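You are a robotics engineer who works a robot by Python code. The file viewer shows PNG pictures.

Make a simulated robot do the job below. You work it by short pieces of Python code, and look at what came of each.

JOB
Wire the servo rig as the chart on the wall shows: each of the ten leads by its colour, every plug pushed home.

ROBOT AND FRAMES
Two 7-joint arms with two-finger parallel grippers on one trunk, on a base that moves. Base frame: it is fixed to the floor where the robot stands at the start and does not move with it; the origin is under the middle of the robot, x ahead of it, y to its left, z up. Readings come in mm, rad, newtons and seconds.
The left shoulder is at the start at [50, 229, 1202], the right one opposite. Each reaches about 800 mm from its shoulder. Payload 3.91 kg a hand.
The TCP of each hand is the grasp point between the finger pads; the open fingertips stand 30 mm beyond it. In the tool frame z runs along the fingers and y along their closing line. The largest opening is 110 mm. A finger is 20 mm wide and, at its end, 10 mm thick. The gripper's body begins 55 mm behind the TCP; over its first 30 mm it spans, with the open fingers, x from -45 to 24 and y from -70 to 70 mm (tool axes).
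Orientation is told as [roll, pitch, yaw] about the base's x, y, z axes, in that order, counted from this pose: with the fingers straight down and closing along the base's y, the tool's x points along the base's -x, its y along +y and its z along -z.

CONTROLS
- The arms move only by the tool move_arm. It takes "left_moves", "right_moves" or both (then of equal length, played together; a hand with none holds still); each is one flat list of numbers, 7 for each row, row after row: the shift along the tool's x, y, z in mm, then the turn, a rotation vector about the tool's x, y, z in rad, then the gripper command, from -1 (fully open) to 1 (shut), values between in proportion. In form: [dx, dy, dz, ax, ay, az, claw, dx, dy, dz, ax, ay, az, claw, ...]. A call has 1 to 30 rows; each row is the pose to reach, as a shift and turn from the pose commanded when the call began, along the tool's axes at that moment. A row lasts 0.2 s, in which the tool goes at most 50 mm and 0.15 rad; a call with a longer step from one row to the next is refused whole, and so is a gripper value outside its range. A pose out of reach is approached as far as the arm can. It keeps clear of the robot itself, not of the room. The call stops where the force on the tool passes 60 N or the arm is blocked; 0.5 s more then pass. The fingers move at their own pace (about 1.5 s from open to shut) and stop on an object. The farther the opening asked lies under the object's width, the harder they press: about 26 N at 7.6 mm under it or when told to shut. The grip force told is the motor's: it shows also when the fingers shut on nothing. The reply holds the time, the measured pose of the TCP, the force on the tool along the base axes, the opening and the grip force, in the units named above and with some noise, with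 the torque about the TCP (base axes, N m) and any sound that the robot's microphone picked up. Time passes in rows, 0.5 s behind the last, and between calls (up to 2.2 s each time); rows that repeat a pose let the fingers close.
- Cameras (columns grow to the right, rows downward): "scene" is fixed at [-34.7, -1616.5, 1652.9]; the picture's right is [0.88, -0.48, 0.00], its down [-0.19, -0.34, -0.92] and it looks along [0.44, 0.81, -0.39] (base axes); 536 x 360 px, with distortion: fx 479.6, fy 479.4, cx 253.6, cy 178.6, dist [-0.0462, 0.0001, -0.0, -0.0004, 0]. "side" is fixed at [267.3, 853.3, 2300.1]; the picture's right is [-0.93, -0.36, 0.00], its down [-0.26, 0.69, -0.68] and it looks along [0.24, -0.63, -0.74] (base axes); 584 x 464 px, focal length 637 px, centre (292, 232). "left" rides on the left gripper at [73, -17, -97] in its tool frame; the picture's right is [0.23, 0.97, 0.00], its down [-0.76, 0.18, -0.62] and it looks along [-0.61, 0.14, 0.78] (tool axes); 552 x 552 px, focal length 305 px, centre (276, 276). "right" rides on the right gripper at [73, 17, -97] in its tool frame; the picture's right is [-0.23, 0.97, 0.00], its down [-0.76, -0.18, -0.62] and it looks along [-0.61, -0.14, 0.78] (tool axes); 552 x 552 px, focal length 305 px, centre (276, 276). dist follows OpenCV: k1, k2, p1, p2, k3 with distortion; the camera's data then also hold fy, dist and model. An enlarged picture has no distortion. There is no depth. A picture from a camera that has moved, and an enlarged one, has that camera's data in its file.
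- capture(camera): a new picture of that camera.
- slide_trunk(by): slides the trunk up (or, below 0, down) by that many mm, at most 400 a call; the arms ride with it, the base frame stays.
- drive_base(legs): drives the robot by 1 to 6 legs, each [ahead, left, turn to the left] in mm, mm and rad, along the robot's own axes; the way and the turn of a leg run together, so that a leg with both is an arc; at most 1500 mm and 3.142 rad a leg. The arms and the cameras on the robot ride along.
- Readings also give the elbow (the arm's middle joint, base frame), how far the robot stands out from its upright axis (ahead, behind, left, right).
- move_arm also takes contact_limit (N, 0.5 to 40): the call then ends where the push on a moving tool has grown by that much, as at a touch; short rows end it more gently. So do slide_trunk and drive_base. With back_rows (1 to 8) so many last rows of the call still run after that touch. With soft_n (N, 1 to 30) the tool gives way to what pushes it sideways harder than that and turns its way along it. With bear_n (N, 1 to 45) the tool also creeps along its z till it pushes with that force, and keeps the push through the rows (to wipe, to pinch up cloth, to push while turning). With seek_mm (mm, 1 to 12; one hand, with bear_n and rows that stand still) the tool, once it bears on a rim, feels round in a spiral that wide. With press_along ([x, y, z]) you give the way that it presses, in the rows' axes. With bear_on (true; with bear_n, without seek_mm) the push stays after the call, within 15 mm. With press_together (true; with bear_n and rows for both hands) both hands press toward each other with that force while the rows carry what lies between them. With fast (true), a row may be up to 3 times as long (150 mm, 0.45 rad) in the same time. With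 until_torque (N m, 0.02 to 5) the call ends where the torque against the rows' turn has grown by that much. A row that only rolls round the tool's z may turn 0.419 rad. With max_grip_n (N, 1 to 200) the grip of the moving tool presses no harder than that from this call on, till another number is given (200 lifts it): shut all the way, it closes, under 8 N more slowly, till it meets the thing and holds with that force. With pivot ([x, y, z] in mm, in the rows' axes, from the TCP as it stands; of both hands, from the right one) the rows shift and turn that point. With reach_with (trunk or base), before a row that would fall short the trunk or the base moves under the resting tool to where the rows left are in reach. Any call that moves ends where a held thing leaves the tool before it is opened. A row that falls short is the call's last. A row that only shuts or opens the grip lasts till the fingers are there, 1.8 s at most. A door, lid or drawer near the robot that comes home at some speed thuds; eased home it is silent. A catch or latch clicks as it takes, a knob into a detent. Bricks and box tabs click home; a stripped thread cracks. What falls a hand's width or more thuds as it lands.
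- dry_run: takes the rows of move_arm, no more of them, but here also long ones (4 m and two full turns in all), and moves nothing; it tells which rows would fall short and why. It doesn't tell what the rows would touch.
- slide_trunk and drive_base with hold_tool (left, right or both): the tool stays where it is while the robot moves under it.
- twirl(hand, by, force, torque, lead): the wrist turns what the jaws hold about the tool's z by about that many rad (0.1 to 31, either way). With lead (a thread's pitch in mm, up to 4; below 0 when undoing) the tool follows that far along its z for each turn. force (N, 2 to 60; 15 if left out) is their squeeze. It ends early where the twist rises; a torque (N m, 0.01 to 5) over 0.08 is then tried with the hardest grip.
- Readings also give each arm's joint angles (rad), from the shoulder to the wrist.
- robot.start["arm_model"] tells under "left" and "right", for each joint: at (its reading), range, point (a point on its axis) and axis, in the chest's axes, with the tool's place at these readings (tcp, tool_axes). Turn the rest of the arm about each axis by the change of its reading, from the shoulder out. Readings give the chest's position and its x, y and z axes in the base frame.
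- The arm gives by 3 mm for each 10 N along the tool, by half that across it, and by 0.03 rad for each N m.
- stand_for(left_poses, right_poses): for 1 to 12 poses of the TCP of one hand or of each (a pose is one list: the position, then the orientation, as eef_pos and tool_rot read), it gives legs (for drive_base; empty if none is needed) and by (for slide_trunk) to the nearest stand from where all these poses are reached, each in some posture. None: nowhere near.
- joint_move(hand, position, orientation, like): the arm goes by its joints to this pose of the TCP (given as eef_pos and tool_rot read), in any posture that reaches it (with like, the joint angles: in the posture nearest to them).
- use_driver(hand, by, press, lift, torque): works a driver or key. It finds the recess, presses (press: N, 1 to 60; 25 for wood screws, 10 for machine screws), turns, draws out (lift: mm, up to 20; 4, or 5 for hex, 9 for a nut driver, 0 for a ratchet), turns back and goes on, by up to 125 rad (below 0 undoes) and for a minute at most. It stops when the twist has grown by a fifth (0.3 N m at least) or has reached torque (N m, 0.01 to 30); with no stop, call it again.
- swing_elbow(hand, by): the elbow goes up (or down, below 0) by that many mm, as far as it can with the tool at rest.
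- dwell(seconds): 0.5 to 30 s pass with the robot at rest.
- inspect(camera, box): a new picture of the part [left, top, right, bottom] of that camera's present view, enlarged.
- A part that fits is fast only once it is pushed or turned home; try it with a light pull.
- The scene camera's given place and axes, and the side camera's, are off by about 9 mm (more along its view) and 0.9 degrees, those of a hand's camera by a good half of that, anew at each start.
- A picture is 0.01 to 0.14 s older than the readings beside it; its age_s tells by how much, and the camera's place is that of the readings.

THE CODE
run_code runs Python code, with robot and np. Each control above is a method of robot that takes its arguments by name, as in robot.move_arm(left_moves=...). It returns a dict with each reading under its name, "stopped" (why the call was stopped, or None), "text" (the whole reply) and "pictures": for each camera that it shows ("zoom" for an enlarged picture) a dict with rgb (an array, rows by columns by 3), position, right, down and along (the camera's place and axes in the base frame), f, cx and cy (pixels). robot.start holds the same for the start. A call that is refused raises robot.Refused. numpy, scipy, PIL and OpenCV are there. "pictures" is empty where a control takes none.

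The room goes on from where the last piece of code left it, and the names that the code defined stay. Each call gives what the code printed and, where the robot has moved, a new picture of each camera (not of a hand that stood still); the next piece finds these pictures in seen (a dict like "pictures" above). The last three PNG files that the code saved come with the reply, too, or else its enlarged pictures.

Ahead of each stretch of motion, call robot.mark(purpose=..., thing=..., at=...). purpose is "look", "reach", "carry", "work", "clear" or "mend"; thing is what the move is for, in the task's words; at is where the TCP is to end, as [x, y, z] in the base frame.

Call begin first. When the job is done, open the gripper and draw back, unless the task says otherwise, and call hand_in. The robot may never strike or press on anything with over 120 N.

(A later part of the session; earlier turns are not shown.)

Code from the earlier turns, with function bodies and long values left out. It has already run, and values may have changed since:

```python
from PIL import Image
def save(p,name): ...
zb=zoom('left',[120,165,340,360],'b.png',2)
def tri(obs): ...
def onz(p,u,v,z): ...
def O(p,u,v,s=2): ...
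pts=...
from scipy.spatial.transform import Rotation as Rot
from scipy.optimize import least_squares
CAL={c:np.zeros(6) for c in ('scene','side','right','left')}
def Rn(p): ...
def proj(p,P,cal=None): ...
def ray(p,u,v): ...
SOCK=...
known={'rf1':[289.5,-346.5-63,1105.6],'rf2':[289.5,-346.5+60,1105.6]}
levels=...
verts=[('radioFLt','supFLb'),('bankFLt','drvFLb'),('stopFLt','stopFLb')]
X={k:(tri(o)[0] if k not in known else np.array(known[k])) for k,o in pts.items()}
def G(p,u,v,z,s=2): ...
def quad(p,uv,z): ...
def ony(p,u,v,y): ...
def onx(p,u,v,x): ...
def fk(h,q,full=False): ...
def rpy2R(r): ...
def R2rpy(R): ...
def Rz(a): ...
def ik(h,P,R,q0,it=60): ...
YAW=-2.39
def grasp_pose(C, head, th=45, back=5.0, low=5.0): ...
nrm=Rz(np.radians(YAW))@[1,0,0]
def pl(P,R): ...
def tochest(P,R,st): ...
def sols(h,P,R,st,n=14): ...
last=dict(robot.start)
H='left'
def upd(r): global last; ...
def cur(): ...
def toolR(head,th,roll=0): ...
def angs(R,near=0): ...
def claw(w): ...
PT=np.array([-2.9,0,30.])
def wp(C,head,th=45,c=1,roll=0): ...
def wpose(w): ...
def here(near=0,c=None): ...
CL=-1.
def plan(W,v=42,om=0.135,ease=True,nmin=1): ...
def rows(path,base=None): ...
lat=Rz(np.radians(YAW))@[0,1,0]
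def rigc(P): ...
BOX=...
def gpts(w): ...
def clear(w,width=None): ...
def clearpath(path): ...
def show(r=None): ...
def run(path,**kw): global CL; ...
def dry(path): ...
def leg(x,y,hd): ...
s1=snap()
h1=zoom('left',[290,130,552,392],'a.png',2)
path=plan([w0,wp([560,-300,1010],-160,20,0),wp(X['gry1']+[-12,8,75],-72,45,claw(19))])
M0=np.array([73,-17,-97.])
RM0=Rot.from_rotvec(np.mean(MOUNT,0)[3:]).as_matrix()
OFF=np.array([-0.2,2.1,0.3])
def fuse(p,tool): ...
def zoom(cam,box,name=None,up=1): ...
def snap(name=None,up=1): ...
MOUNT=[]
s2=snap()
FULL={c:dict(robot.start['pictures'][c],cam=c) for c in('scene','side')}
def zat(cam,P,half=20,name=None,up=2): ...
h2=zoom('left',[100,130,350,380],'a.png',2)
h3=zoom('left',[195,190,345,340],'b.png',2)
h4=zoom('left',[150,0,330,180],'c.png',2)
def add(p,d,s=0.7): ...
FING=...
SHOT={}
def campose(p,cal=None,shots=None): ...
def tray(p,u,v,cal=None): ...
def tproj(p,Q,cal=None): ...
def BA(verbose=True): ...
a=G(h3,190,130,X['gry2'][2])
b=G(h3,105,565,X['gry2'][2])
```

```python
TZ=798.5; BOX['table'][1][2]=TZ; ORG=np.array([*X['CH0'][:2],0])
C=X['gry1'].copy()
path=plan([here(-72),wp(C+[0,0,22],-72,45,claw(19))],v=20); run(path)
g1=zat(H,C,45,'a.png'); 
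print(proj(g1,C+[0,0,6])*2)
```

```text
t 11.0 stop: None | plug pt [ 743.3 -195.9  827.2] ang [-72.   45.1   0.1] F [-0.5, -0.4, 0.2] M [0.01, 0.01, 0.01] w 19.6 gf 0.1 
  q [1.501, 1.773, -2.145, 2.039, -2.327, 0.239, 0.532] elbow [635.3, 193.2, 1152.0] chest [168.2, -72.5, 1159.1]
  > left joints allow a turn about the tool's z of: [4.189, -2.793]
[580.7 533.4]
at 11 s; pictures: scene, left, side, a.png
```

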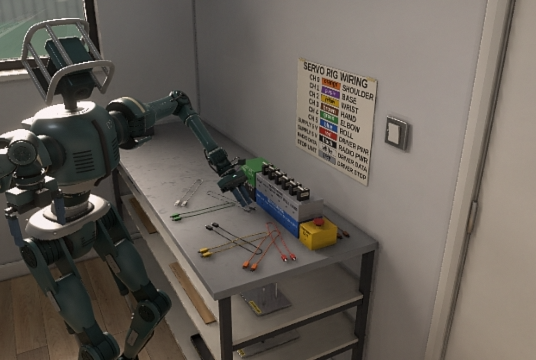

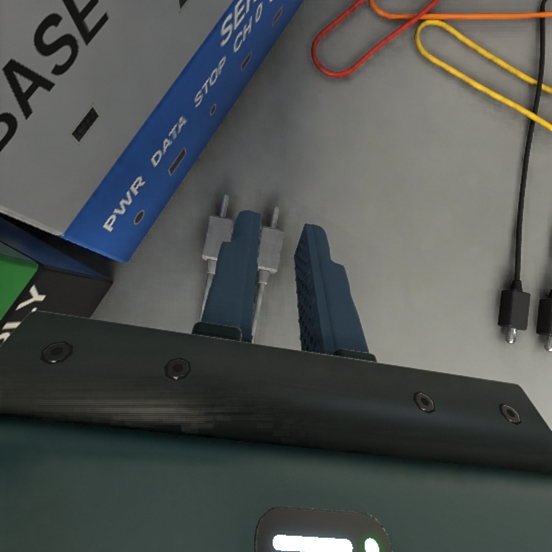

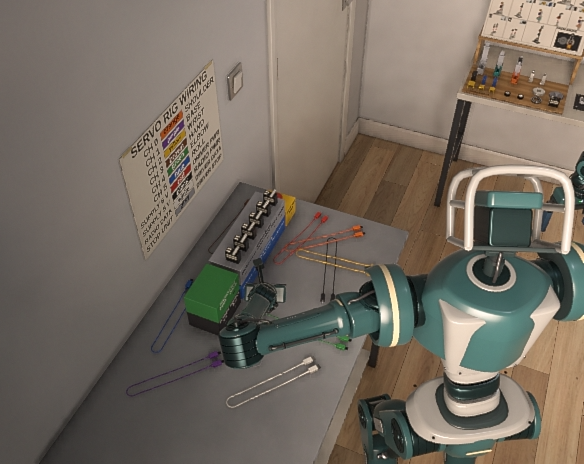

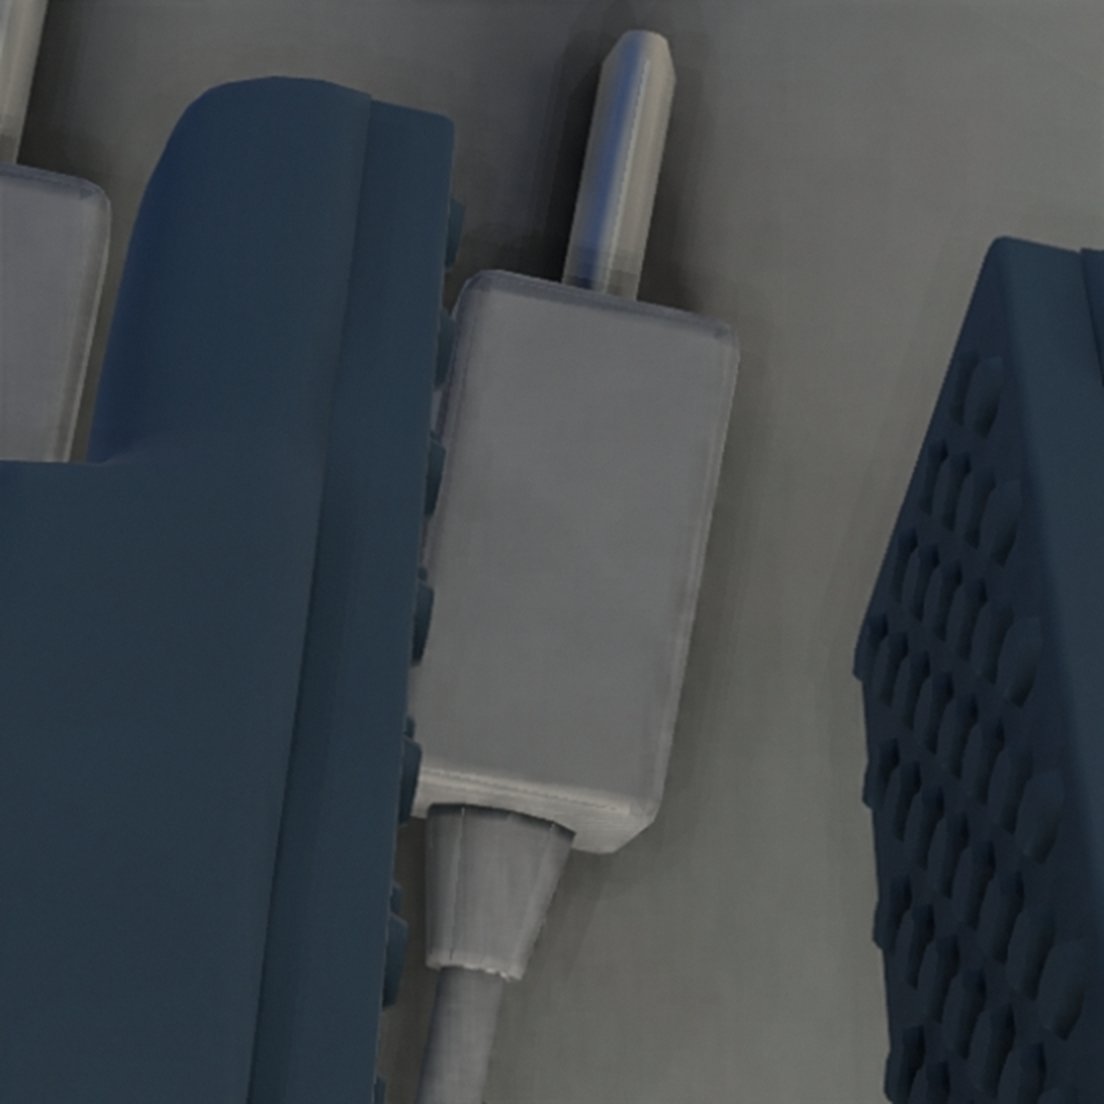

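```python
a=quad(g1,[(468,265),(744,320),(661,818),(388,768)],TZ+11.5); tip=G(g1,645,32,TZ+6); print(tip,np.linalg.norm((tip-np.mean(a,0))[:2]))
C=np.mean(a,0); C[2]=TZ+6
def grip(C,head,th=45,w=19,roll=0):
    global CL
    r=run(plan([here(head),wp(C,head,th,claw(w),roll)],v=8,ease=False),contact_limit=4)
    if r['stopped']: return r
    r=upd(robot.move_arm(**{H+'_moves':[0,0,0,0,0,0,1]*2})); CL=1.; show(); return r
grip(C,-72)
g2=zat(H,C+[2,-5,0],55,'a.png'); g3=zat('scene',C+[0,0,5],15,'b.png')
```

```text
[12.6, 22.9, 12.2, 22.8] [ 744.2 -194.9  810. ]
[ 751.9 -219.3  804.5] 25.580400946080033
t 12.3 stop: None | plug pt [ 742.8 -195.1  805.5] ang [-72.5  45.   -0.2] F [0.3, 1.1, 4.1] M [0.05, -0.08, 0.05] w 19.8 gf 0.7 
  q [1.592, 1.733, -2.295, 1.986, -2.478, 0.188, 0.672] elbow [639.5, 182.5, 1141.5] chest [167.8, -72.2, 1159.2]
  > left joints allow a turn about the tool's z of: [4.014, -2.618]
t 13.0 stop: None | plug pt [ 743.4 -195.   805.5] ang [-72.4  45.    0. ] F [1.6, 1.0, 3.2] M [-0.03, -0.04, 0.02] w 12.2 gf 26.3 
  q [1.6, 1.735, -2.302, 1.988, -2.489, 0.188, 0.679] elbow [639.9, 182.9, 1142.8] chest [168.1, -72.4, 1159.1]
  > left joints allow a turn about the tool's z of: [4.014, -2.618]
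at 13 s; pictures: scene, left, side, a.png, b.png
```

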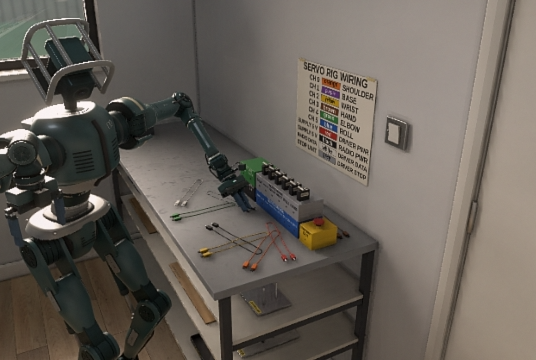

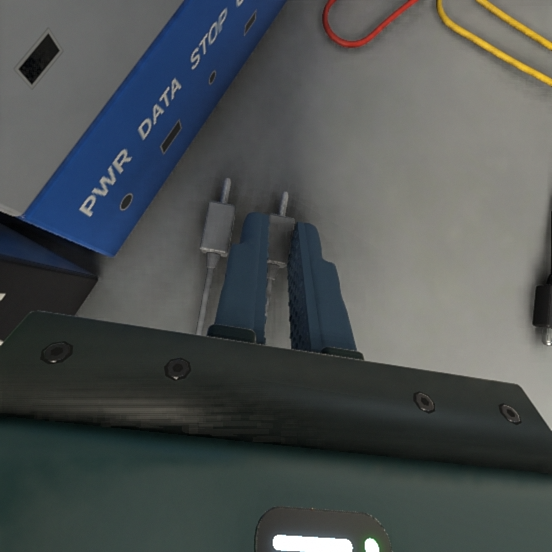

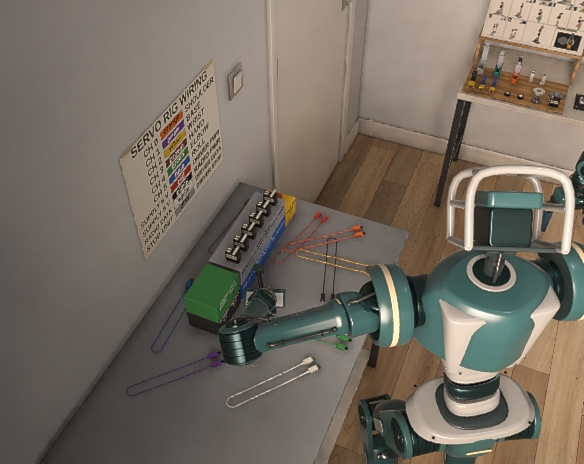

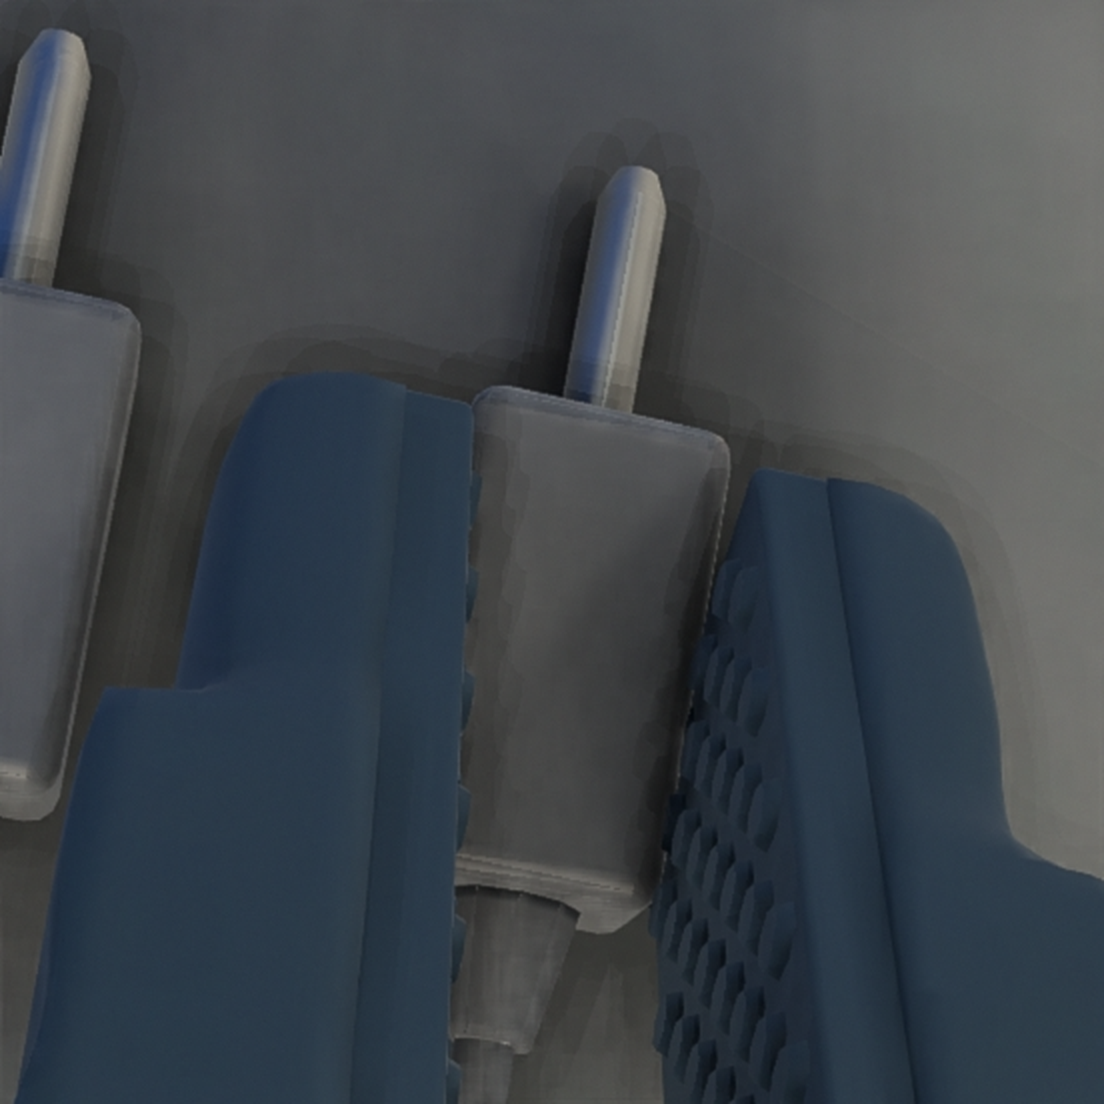

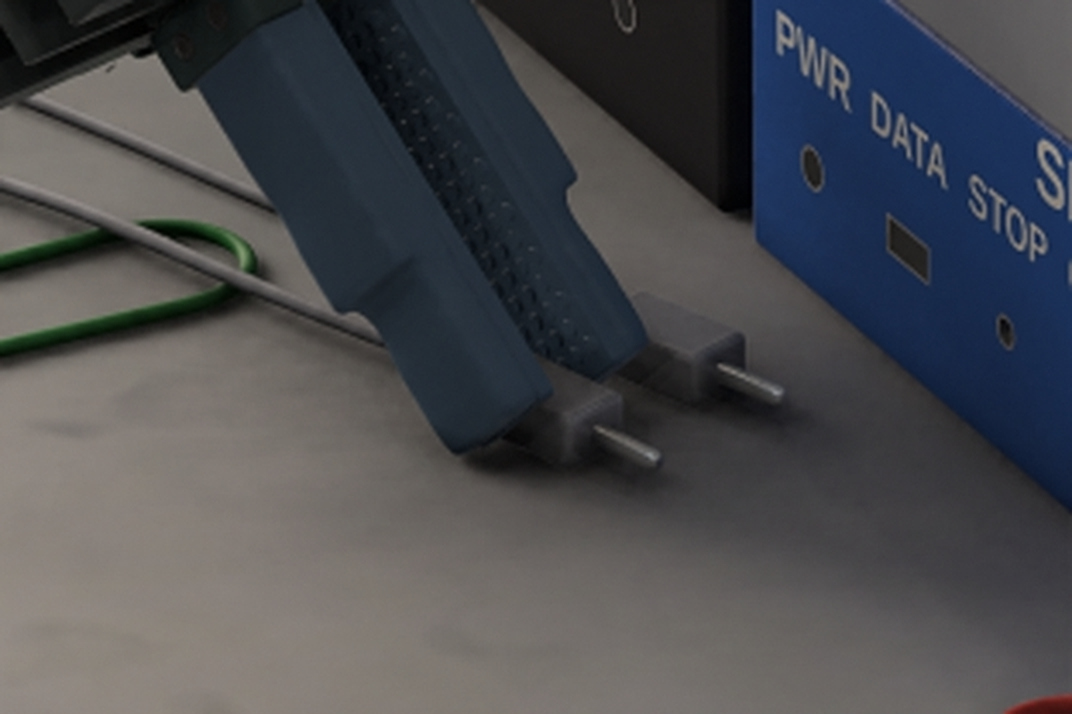

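```python
T,res=tri([O(g2,638,168),O(g3,659,462)]); P,R=g2['fused']; print(T,res)
def plugframe(v): # tool vector -> (ahead, left, up) of a level plug at 45 deg
    return toolR(0,45)@v
TIP=R.T@(T-P); print('tip in tool',TIP,'from PT',plugframe(TIP-PT))
print('fused pt',P+R@PT)
def sockpose(k,gap,tip,db=0,dz=0,head=YAW,th=45,roll=0,c=1):
    R=toolR(head,th,roll); T=X[k]-gap*nrm+db*lat+[0,0,dz]
    return wp(T-R@(tip-PT),head,th,c,roll)
w0=here(-72); w3=sockpose('DSTOP',8,TIP)
path=plan([w0,wp(w0[:3]+[-2,-3,24],-70),wp([740,-230,836],-30),w3],v=20,om=0.12); dry(path)
```

```text
[ 751.3 -219.9  803.5] [0.5, 0.5]
tip in tool [14.2  0.5 50. ] from PT [26.2 -0.5 -2. ]
fused pt [ 743.9 -194.8  805.5]
13 rows {'rig': (24.4, 0), 'servos': (42.1, 12), 'stop': (193.9, 12), 'button': (222.1, 12), 'table': (9.7, 0), 'wall': (257.4, 0)}
left hand would fall short: row 5, 6, 7, 8, 9 (row 5: joint 3, 5 at its end (1 is at the shoulder); short by 4.0 mm and 0.052 rad; another posture of the arm reaches the last pose; with reach_with the robot looks for a place from which the rows are in reach)
at 13 s; pictures: scene, side
```

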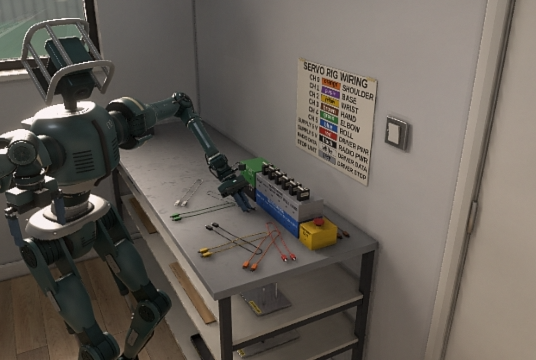

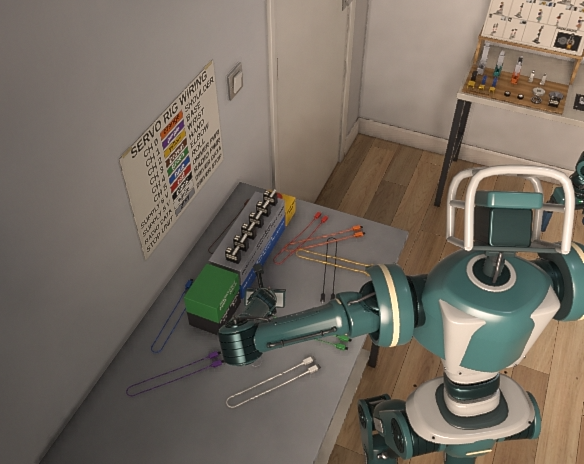

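```python
def stand():
    c=last['chest position']; return (c[0],c[1],np.degrees(last['robot x, y, heading'][2]),c[2])
def branch(w,st=None,n=60):
    S=[s for s in sols('left',*wpose(w),st or stand(),n) if s[2][2]>930]
    S.sort(key=lambda s:(s[1][5]>0,s[2][2])); lastz=None
    for m,q,el in S:
        if lastz is None or abs(el[2]-lastz)>25: print('  ',round(m,2),np.round(q,2).tolist(),el.round(0)); lastz=el[2]
for k in('DSTOP','5V','OUT','RPWR'):
    print(k); branch(sockpose(k,0,TIP))
for th in(35,25):
    path=plan([w0,wp(w0[:3]+[-2,-3,24],-70,(45+th)/2),wp([740,-230,840],-35,th),w3],v=20,om=0.12); dry(path)
```

```text
DSTOP
   0.35 [0.17, 0.87, -0.4, 1.97, 0.08, -1.65, -1.66] [619.  68. 959.]
   0.37 [0.29, 1.0, -0.59, 1.97, 0.19, -1.63, -1.51] [645.  68. 993.]
   0.42 [0.55, 1.13, -0.95, 1.97, 0.31, -1.59, -1.33] [ 672.   59. 1039.]
   0.47 [0.85, 1.18, -1.32, 1.97, 0.4, -1.54, -1.2] [ 686.   48. 1074.]
   0.53 [1.19, 1.19, -1.73, 1.97, 0.48, -1.48, -1.08] [ 696.   32. 1107.]
   0.0 [1.84, 0.99, -2.57, 1.97, 0.65, -1.28, -0.77] [ 699.  -30. 1192.]
   0.01 [1.84, -0.35, 2.56, 1.97, 0.24, -0.37, 1.02] [ 453. -299. 1221.]
   0.0 [-1.09, 2.57, 0.12, 1.97, 0.78, -0.99, -0.39] [ 656. -127. 1262.]
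   0.06 [0.63, 1.15, -1.06, 1.97, -2.8, 1.57, 1.85] [ 676.   56. 1050.]
   0.17 [1.06, 1.19, -1.57, 1.97, -2.69, 1.5, 2.02] [ 693.   38. 1094.]
   0.0 [1.84, 0.99, -2.57, 1.97, -2.49, 1.28, 2.38] [ 699.  -30. 1192.]
5V
   0.27 [-0.65, 0.53, 0.55, 2.25, 0.09, -1.31, -2.14] [462. 208. 941.]
   0.27 [-0.78, 0.7, 0.52, 2.25, 0.12, -1.29, -1.93] [497. 232. 983.]
   0.27 [-0.88, 0.83, 0.51, 2.25, 0.14, -1.27, -1.78] [ 523.  241. 1016.]
   0.1 [1.21, -0.3, 2.01, 2.25, -0.18, -1.1, 1.81] [ 466. -281. 1046.]
   0.02 [-1.14, 1.08, 0.57, 2.25, 0.17, -1.22, -1.47] [ 574.  239. 1086.]
   0.27 [1.5, -0.12, 2.25, 2.25, -0.15, -1.04, 1.42] [ 526. -279. 1126.]
   0.27 [0.55, 1.78, -1.44, 2.25, 0.19, -1.12, -0.91] [ 647.  171. 1199.]
   0.27 [-0.35, 1.93, -0.71, 2.25, 0.17, -1.07, -0.59] [ 671.  105. 1244.]
   0.0 [-1.04, 2.57, -0.54, 2.25, 0.04, -0.98, 0.31] [ 659. -111. 1272.]
OUT
   0.37 [0.85, -0.03, -0.19, 0.84, -0.6, -1.37, -1.94] [ 504. -220.  969.]
   0.55 [0.98, 0.21, -0.83, 0.84, -0.02, -1.46, -1.67] [ 565. -204. 1000.]
   0.57 [1.11, 0.29, -1.21, 0.84, 0.31, -1.43, -1.52] [ 589. -204. 1032.]
   0.62 [1.22, 0.31, -1.49, 0.84, 0.54, -1.39, -1.41] [ 599. -209. 1058.]
   0.59 [1.41, 0.28, -1.97, 0.84, 0.92, -1.26, -1.27] [ 599. -226. 1104.]
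   0.0 [1.6, 0.13, -2.57, 0.84, 1.43, -1.03, -1.16] [ 570. -255. 1152.]
   0.25 [0.84, -0.15, 0.09, 0.84, 2.28, 1.29, 1.1] [ 473. -234.  970.]
   0.0 [1.1, 0.28, -1.18, 0.84, -2.86, 1.44, 1.61] [ 587. -204. 1029.]
   0.32 [1.26, 0.31, -1.57, 0.84, -2.54, 1.37, 1.76] [ 600. -212. 1066.]
   0.59 [1.39, 0.29, -1.91, 0.84, -2.27, 1.28, 1.86] [ 601. -223. 1098.]
   0.0 [1.6, -0.34, 2.57, 0.84, -0.32, 0.62, 1.63] [ 458. -305. 1151.]
RPWR
   0.05 [0.79, -0.35, 1.46, 2.37, -0.34, -1.38, 2.35] [ 421. -231.  952.]
   0.14 [-0.74, 0.71, 0.7, 2.37, 0.28, -1.46, -2.06] [504. 227. 981.]
   0.14 [2.18, 2.26, -2.39, 2.37, 0.33, -1.39, -1.83] [ 535.  247. 1040.]
   0.14 [2.05, 2.18, -2.34, 2.37, 0.35, -1.35, -1.72] [ 550.  251. 1071.]
   0.12 [1.39, -0.28, 1.92, 2.37, -0.39, -1.17, 1.78] [ 480. -293. 1098.]
   0.14 [1.48, 1.99, -1.99, 2.37, 0.39, -1.23, -1.39] [ 590.  238. 1160.]
   0.14 [1.1, 1.94, -1.7, 2.37, 0.39, -1.17, -1.23] [ 605.  221. 1199.]
   0.14 [1.86, -0.02, 2.23, 2.37, -0.3, -0.98, 1.2] [ 550. -258. 1235.]
   0.14 [0.34, 1.99, -1.13, 2.37, 0.36, -1.06, -0.92] [ 629.  169. 1266.]
   0.14 [0.08, 2.06, -0.95, 2.37, 0.33, -1.01, -0.77] [ 636.  137. 1292.]
   0.02 [2.95, 0.96, 2.34, 2.37, 0.28, -0.96, -0.56] [ 642.   91. 1319.]
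   0.14 [-0.52, 2.42, -0.7, 2.37, 0.16, -0.88, -0.15] [ 640.   -2. 1345.]
   0.01 [2.34, 2.38, -2.44, 2.37, -2.85, 1.45, 1.15] [513. 235. 998.]
   0.04 [2.23, 2.29, -2.41, 2.37, -2.82, 1.41, 1.27] [ 529.  245. 1028.]
   0.0 [-1.15, 1.0, 0.83, 2.37, -2.78, 1.34, 1.47] [ 556.  251. 1083.]
   0.1 [1.63, 2.02, -2.09, 2.37, -2.76, 1.26, 1.68] [ 582.  244. 1142.]
   0.11 [1.03, 1.94, -1.65, 2.37, -2.76, 1.16, 1.93] [ 608.  217. 1206.]
   0.1 [0.68, 1.95, -1.38, 2.37, -2.76, 1.11, 2.07] [ 619.  196. 1236.]
   0.05 [0.03, 2.08, -0.92, 2.37, -2.82, 1.0, 2.41] [ 637.  130. 1296.]
14 rows {'rig': (23.7, 0), 'servos': (42.1, 13), 'stop': (193.9, 13), 'button': (222.1, 13), 'table': (9.0, 0), 'wall': (256.7, 0)}
every row is in reach
15 rows {'rig': (22.3, 1), 'servos': (36.8, 7), 'stop': (193.9, 14), 'button': (222.1, 14), 'table': (8.8, 0), 'wall': (248.8, 7)}
every row is in reach
at 13 s; pictures: scene, side
```

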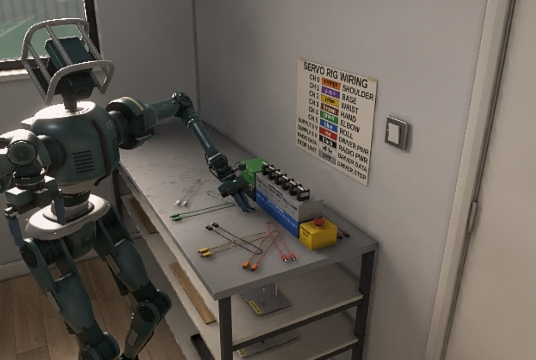

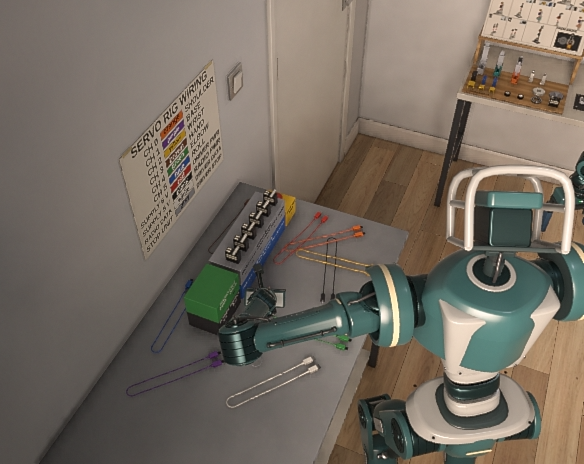

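```python
path=plan([w0,wp(w0[:3]+[-2,-3,24],-70,39),wp([740,-230,840],-35,32),w3],v=20,om=0.12); dry(path)
robot.mark(purpose='carry',thing='grey lead to DRIVER STOP',at=list(map(float,wpose(sockpose('DSTOP',-14,TIP))[0])))
run(path)
def tipnow(tip):
    P,R=snap()['fused']; return P+R@tip
def rel(T,k): d=T-X[k]; return np.array([d@nrm,d@lat,d[2]])
print('tip rel socket',rel(tipnow(TIP),'DSTOP'))
i1=zat(H,X['DSTOP']-10*nrm,55,'a.png'); i2=zat('scene',X['DSTOP']-10*nrm,15,'b.png')
```

```text
14 rows {'rig': (23.5, 0), 'servos': (42.1, 13), 'stop': (193.9, 13), 'button': (222.1, 13), 'table': (9.1, 0), 'wall': (256.5, 0)}
every row is in reach
t 16.3 stop: None | plug pt [ 767.9 -238.9  821.5] ang [-2.3 44.7  0.1] F [0.8, -0.2, 0.9] M [0.0, 0.01, -0.02] w 12.2 gf 26.2 
  q [1.484, 1.127, -2.103, 1.97, -2.597, 1.428, 2.201] elbow [699.0, 8.5, 1139.7] chest [167.5, -73.3, 1162.0]
  > left joints allow a turn about the tool's z of: [5.411, -0.873]
tip rel socket [-8.6 -0.5 -2.8]
at 16 s; pictures: scene, left, side, a.png, b.png
```

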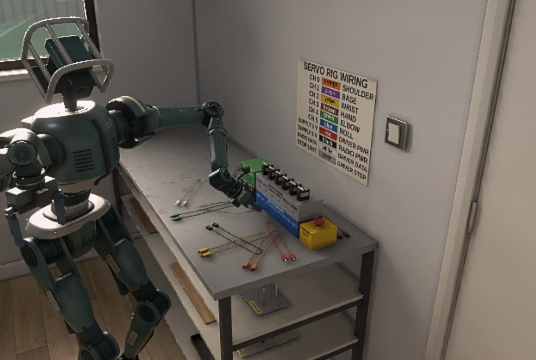

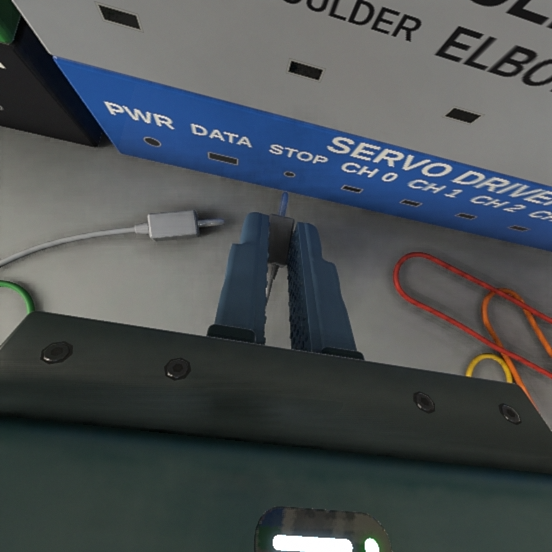

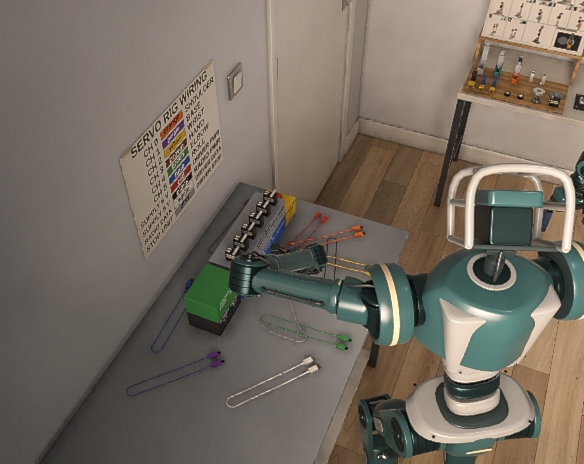

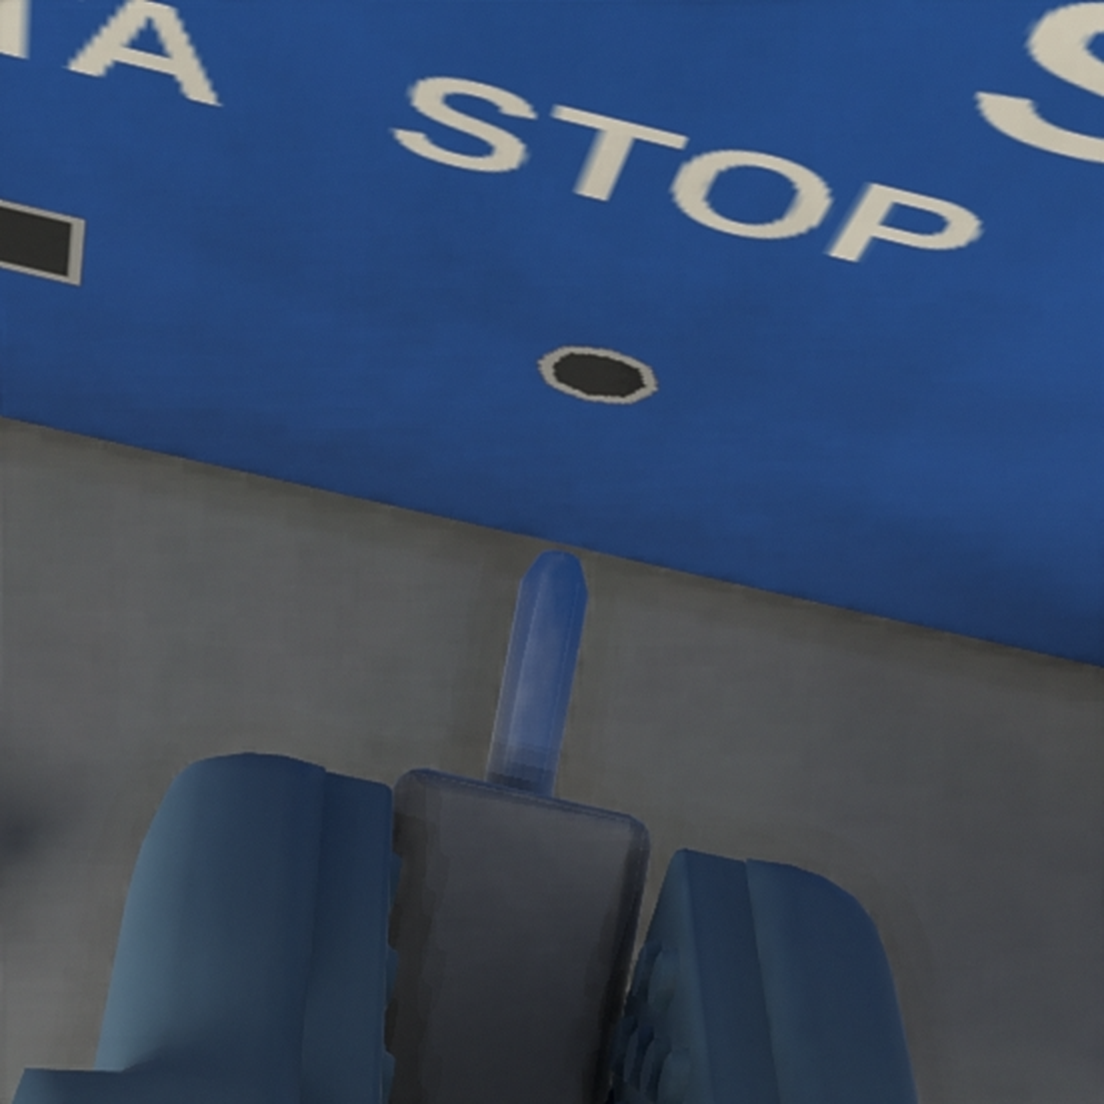

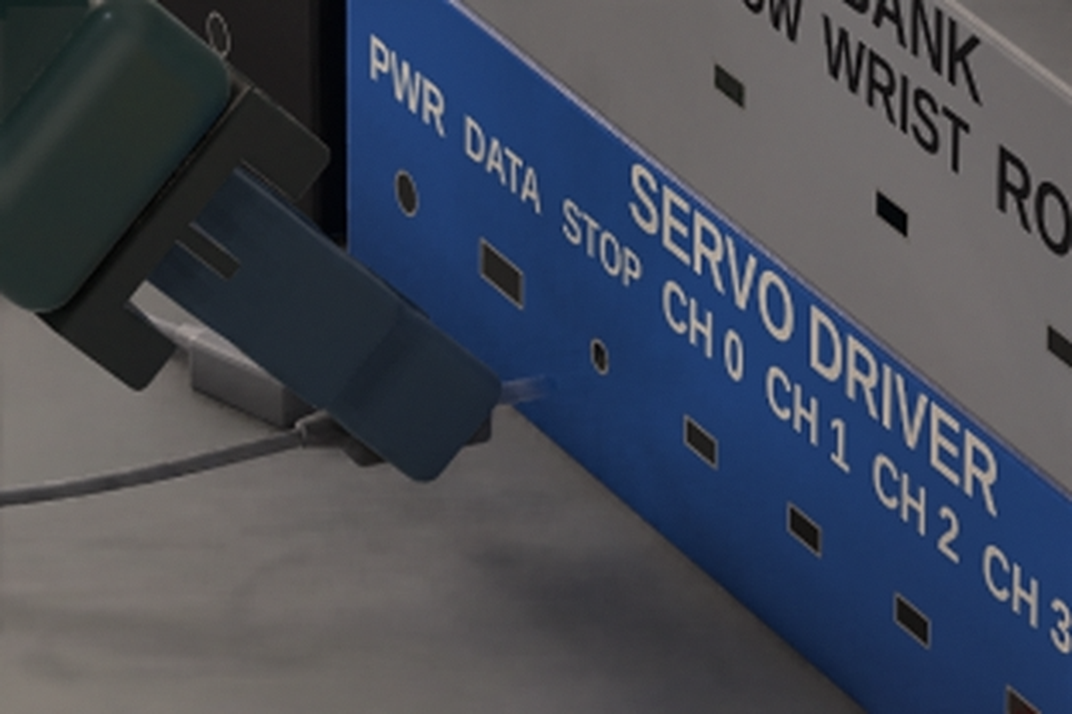

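```python
T,res=tri([O(i1,559,552),O(i2,556,385)]); S,res2=tri([O(i1,598,375),O(i2,599,356)])
print(rel(T,'DSTOP'),res,rel(S,'DSTOP'),res2)
P,R=i1['fused']; print('tip tool',R.T@(T-P),TIP, MOUNT[-1])
print(tproj(i1,TIP)*2)
i3=zoom('left',[80,0,300,220],'a.png',2); i4=zoom('left',[290,40,552,302],'b.png',2)
i5=zoom('scene',[165,175,285,255],'c.png',2)
```

```text
[-7.9 -0.4 -3.5] [0.1, 0.1] [-0.  -0.3 -0.2] [0.0, 0.0]
tip tool [14.2  0.4 50.9] [14.2  0.5 50. ] [-0.3  3.1  1.3  1.2 -1.2 -0.1]
[563.2 557.7]
at 16 s; pictures: a.png, b.png, c.png
```

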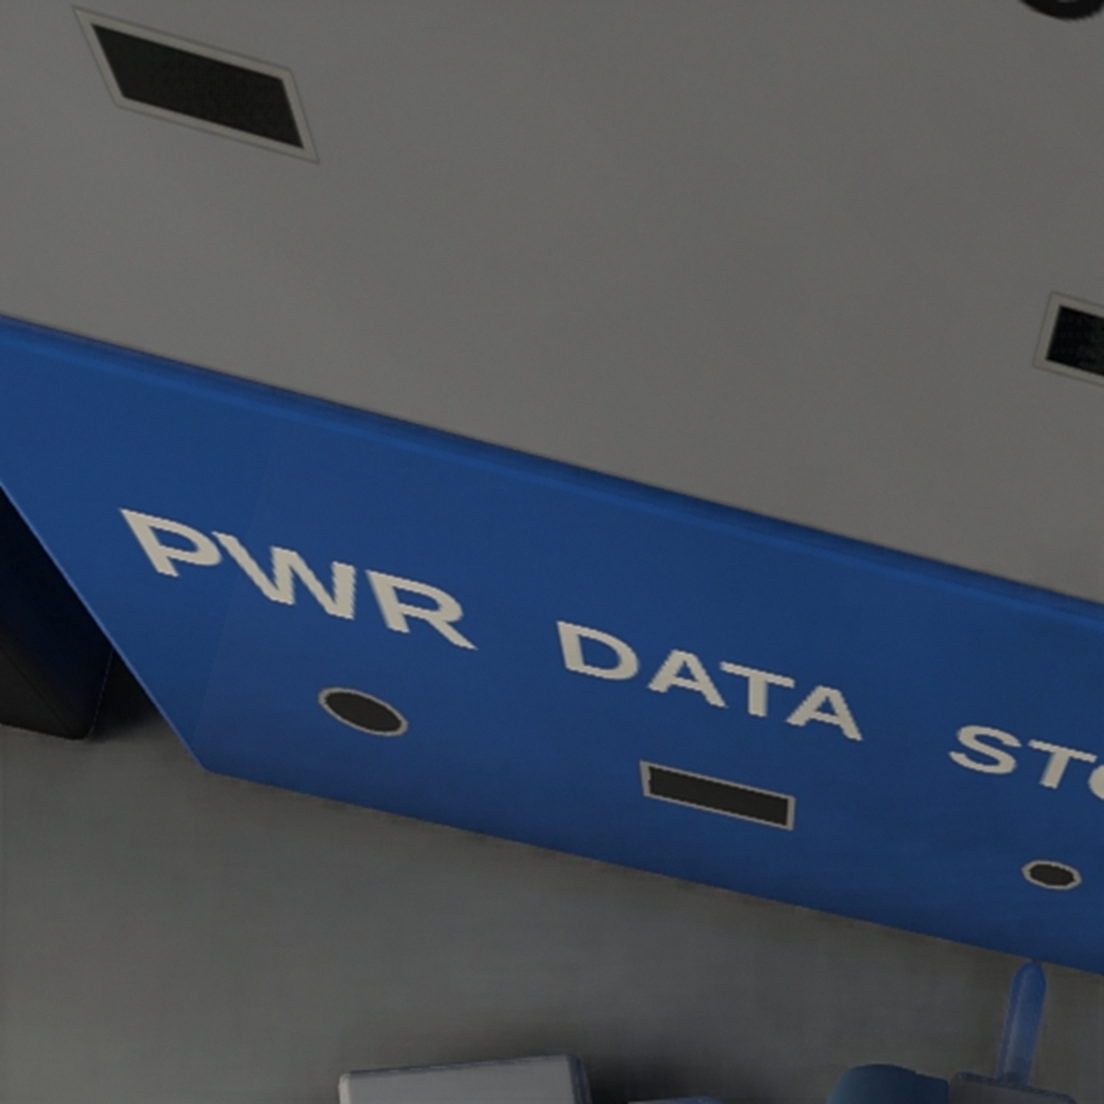

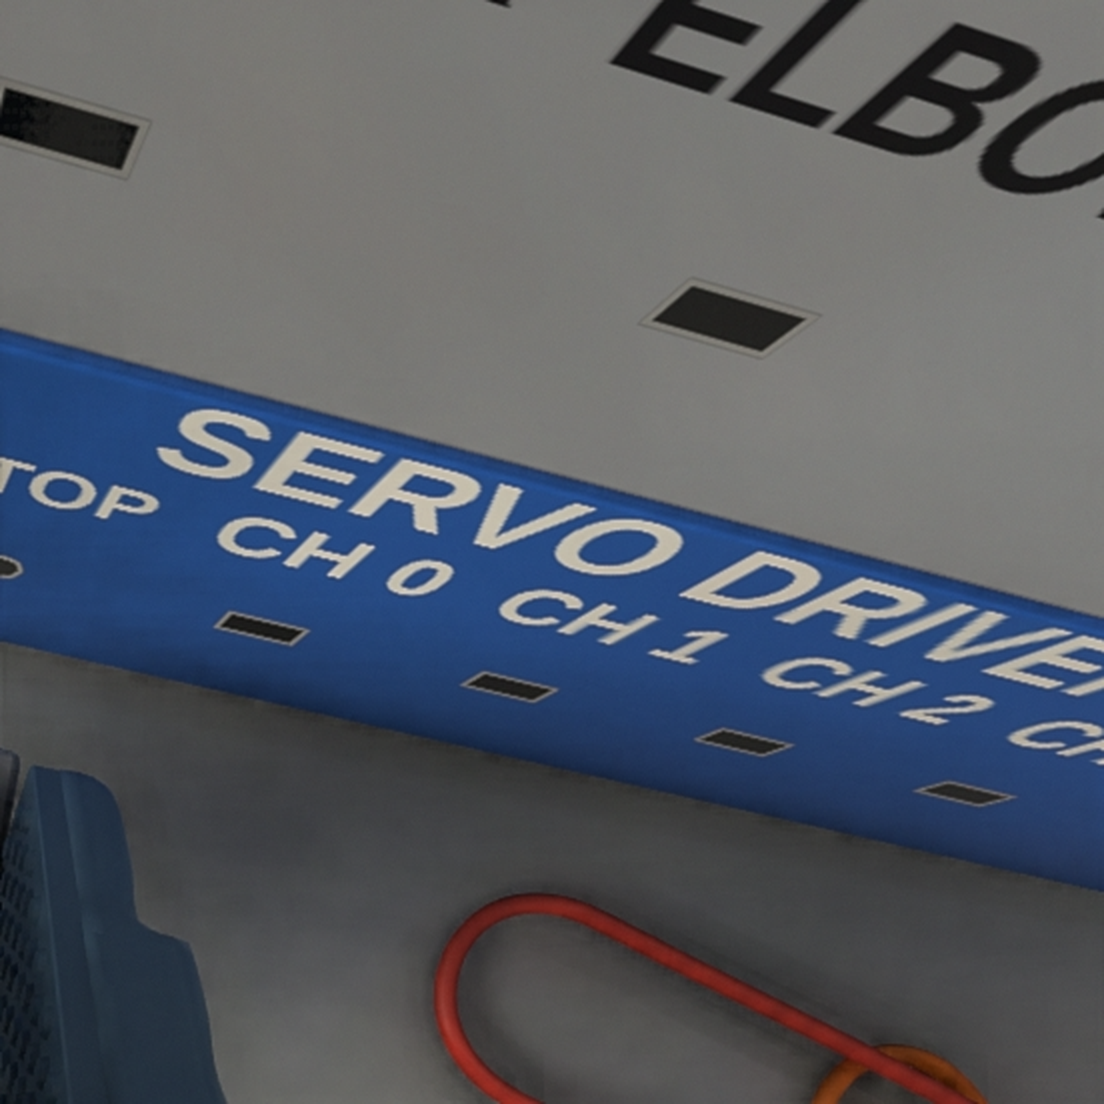

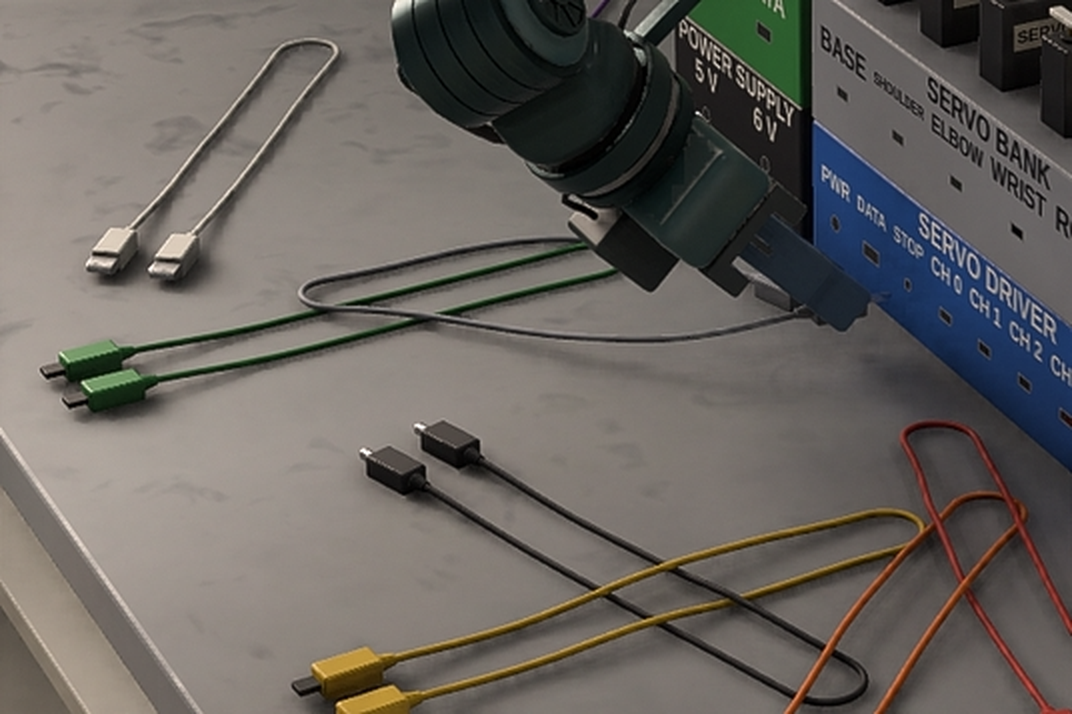

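```python
add(i3,dict(BASE=(198,86),DPWR=(363,712),DDATA=(718,795),DSTOP=(1052,875)))
add(i4,dict(ELBOW=(729,319),CH0=(262,628),CH1=(510,687),CH2=(744,742),CH3=(965,793)))
TIP=(TIP+R.T@(T-P))/2
def shift(seq,c=None,**kw):
    # seq: world offsets from the commanded pose, as (depth, left, up) in the rig's frame
    P,R=cur(); m=[]
    for i,d in enumerate(seq): m+=[*map(float,R.T@(d[0]*nrm+d[1]*lat+[0,0,d[2]])),0,0,0,CL if c is None else c[i]]
    r=upd(robot.move_arm(**{H+'_moves':m},**kw)); show(); return r
shift([(2.5,0.1,2.5),(5.5,0.1,3.3)])
print('tip rel socket',rel(tipnow(TIP),'DSTOP'))
i1=zat(H,X['DSTOP']-5*nrm,40,'a.png'); i2=zat('scene',X['DSTOP']-5*nrm,12,'b.png')
```

```text
t 17.0 stop: None | plug pt [ 773.4 -237.7  826. ] ang [-2.3 44.6  0.2] F [1.1, 0.6, 0.1] M [-0.03, -0.03, -0.01] w 12.2 gf 26.0 
  q [1.494, 1.138, -2.098, 1.967, -2.588, 1.421, 2.178] elbow [701.4, 12.0, 1139.8] chest [167.6, -73.3, 1162.0]
  > left joints allow a turn about the tool's z of: [5.236, -0.873]
tip rel socket [-3.1 -0.1  0.6]
at 17 s; pictures: scene, left, side, a.png, b.png
```

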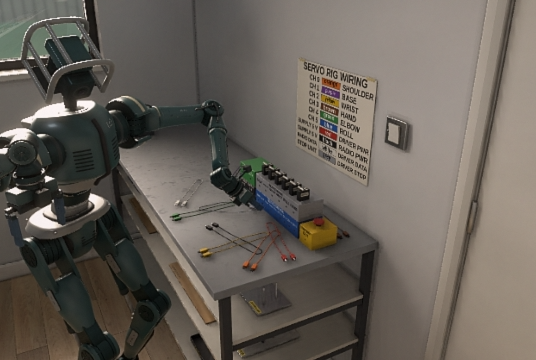

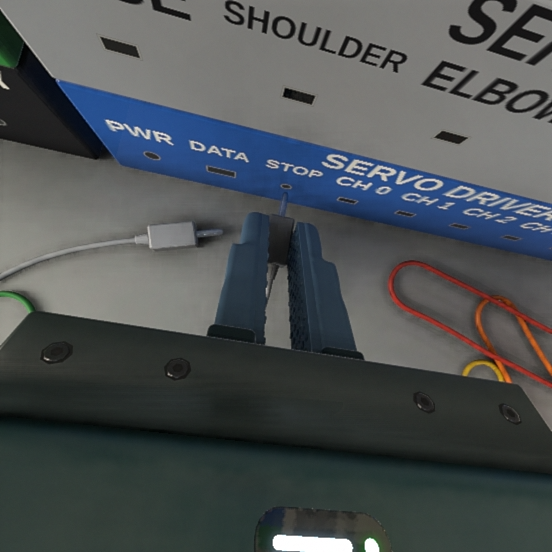

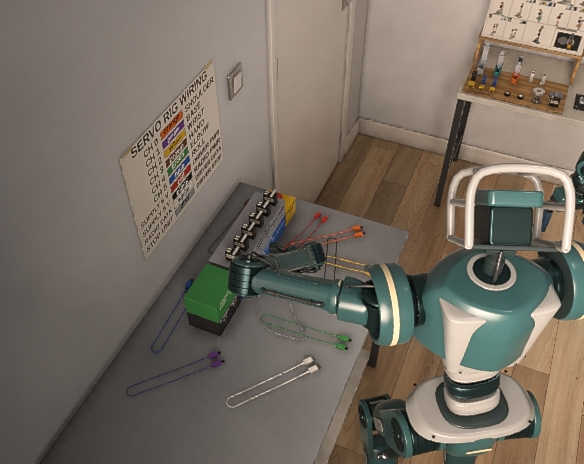

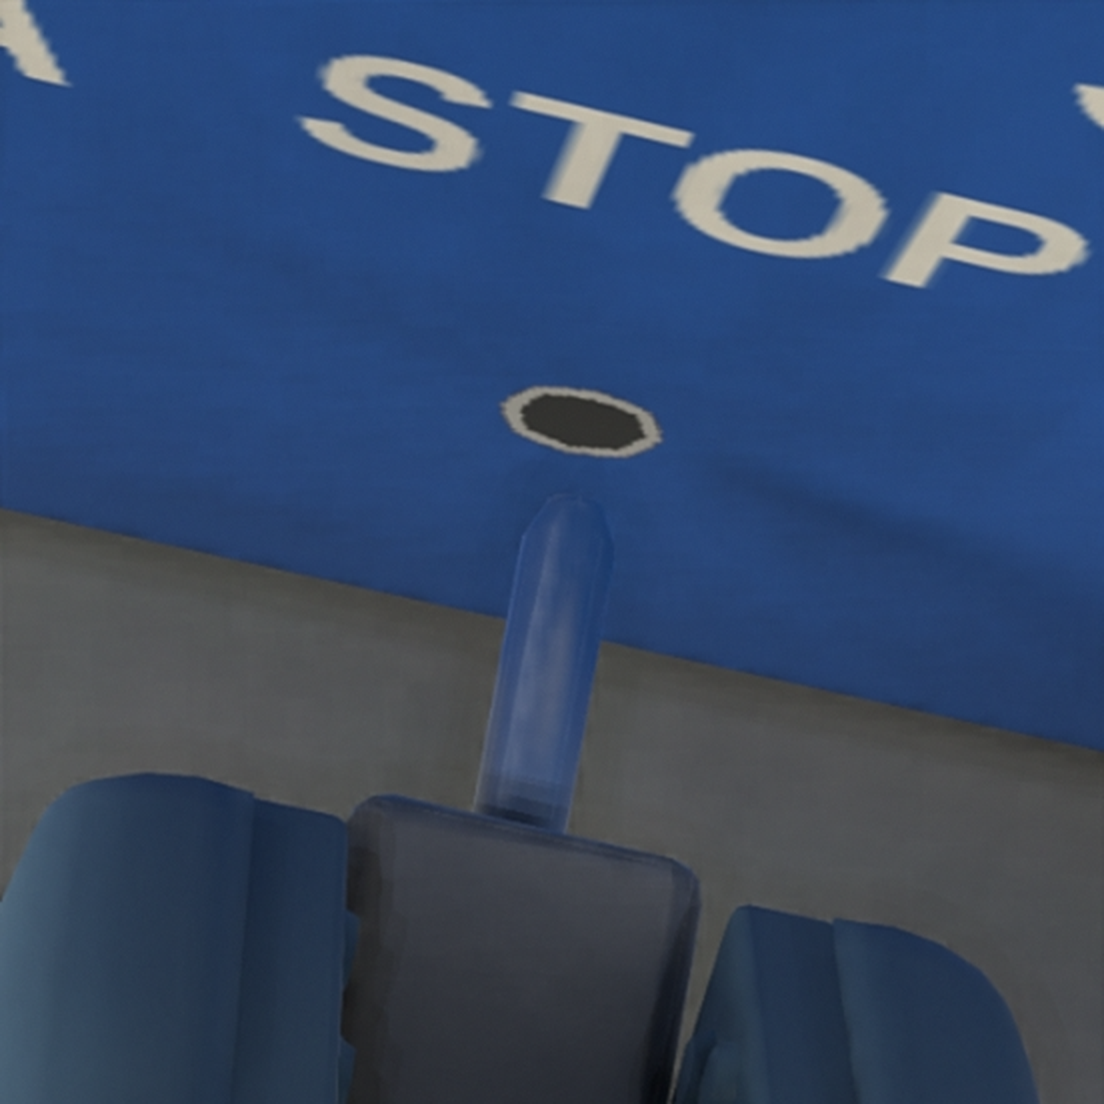

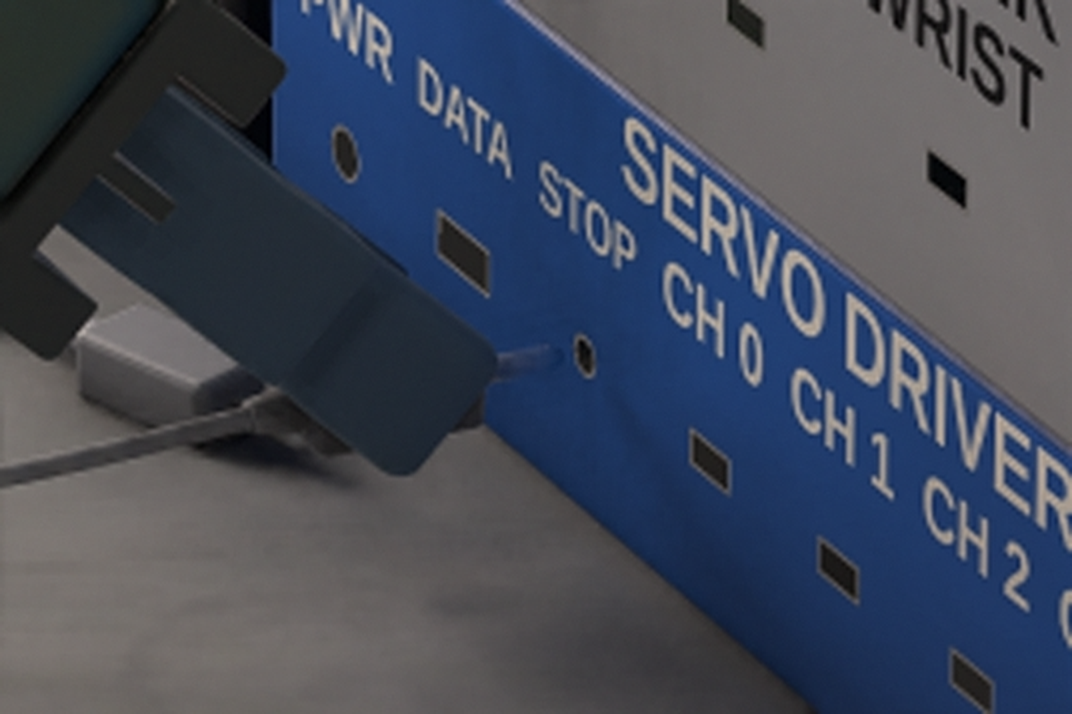

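```python
T,res=tri([O(i1,573,497),O(i2,565,354)]); S,res2=tri([O(i1,582,422),O(i2,585,356)])
e=rel(T,'DSTOP')-rel(S,'DSTOP'); print(e,res,res2)
robot.mark(purpose='work',thing='grey plug into DRIVER STOP',at=list(map(float,wpose(sockpose('DSTOP',-14,TIP))[0])))
shift([(d,-e[1],-e[2]) for d in np.arange(1.5,19.6,2)],contact_limit=12)
print('tip rel socket',rel(tipnow(TIP),'DSTOP'))
i1=zat(H,X['DSTOP']-8*nrm,45,'a.png'); i2=zat('scene',X['DSTOP']-5*nrm,12,'b.png')
```

```text
[-3.1 -0.1  1. ] [0.1, 0.1] [0.0, 0.0]
t 19.2 stop: None | plug pt [ 786.9 -237.9  825.1] ang [-2.5 44.1  0.2] F [-9.8, 1.5, -0.2] M [0.08, 0.2, 0.03] w 12.2 gf 26.2 
  q [1.494, 1.154, -2.087, 1.925, -2.578, 1.374, 2.136] elbow [701.4, 16.6, 1142.9] chest [167.0, -72.7, 1162.2]
  > left joints allow a turn about the tool's z of: [5.236, -0.873]
tip rel socket [10.   0.8 -0.6]
at 19 s; pictures: scene, left, side, a.png, b.png
```

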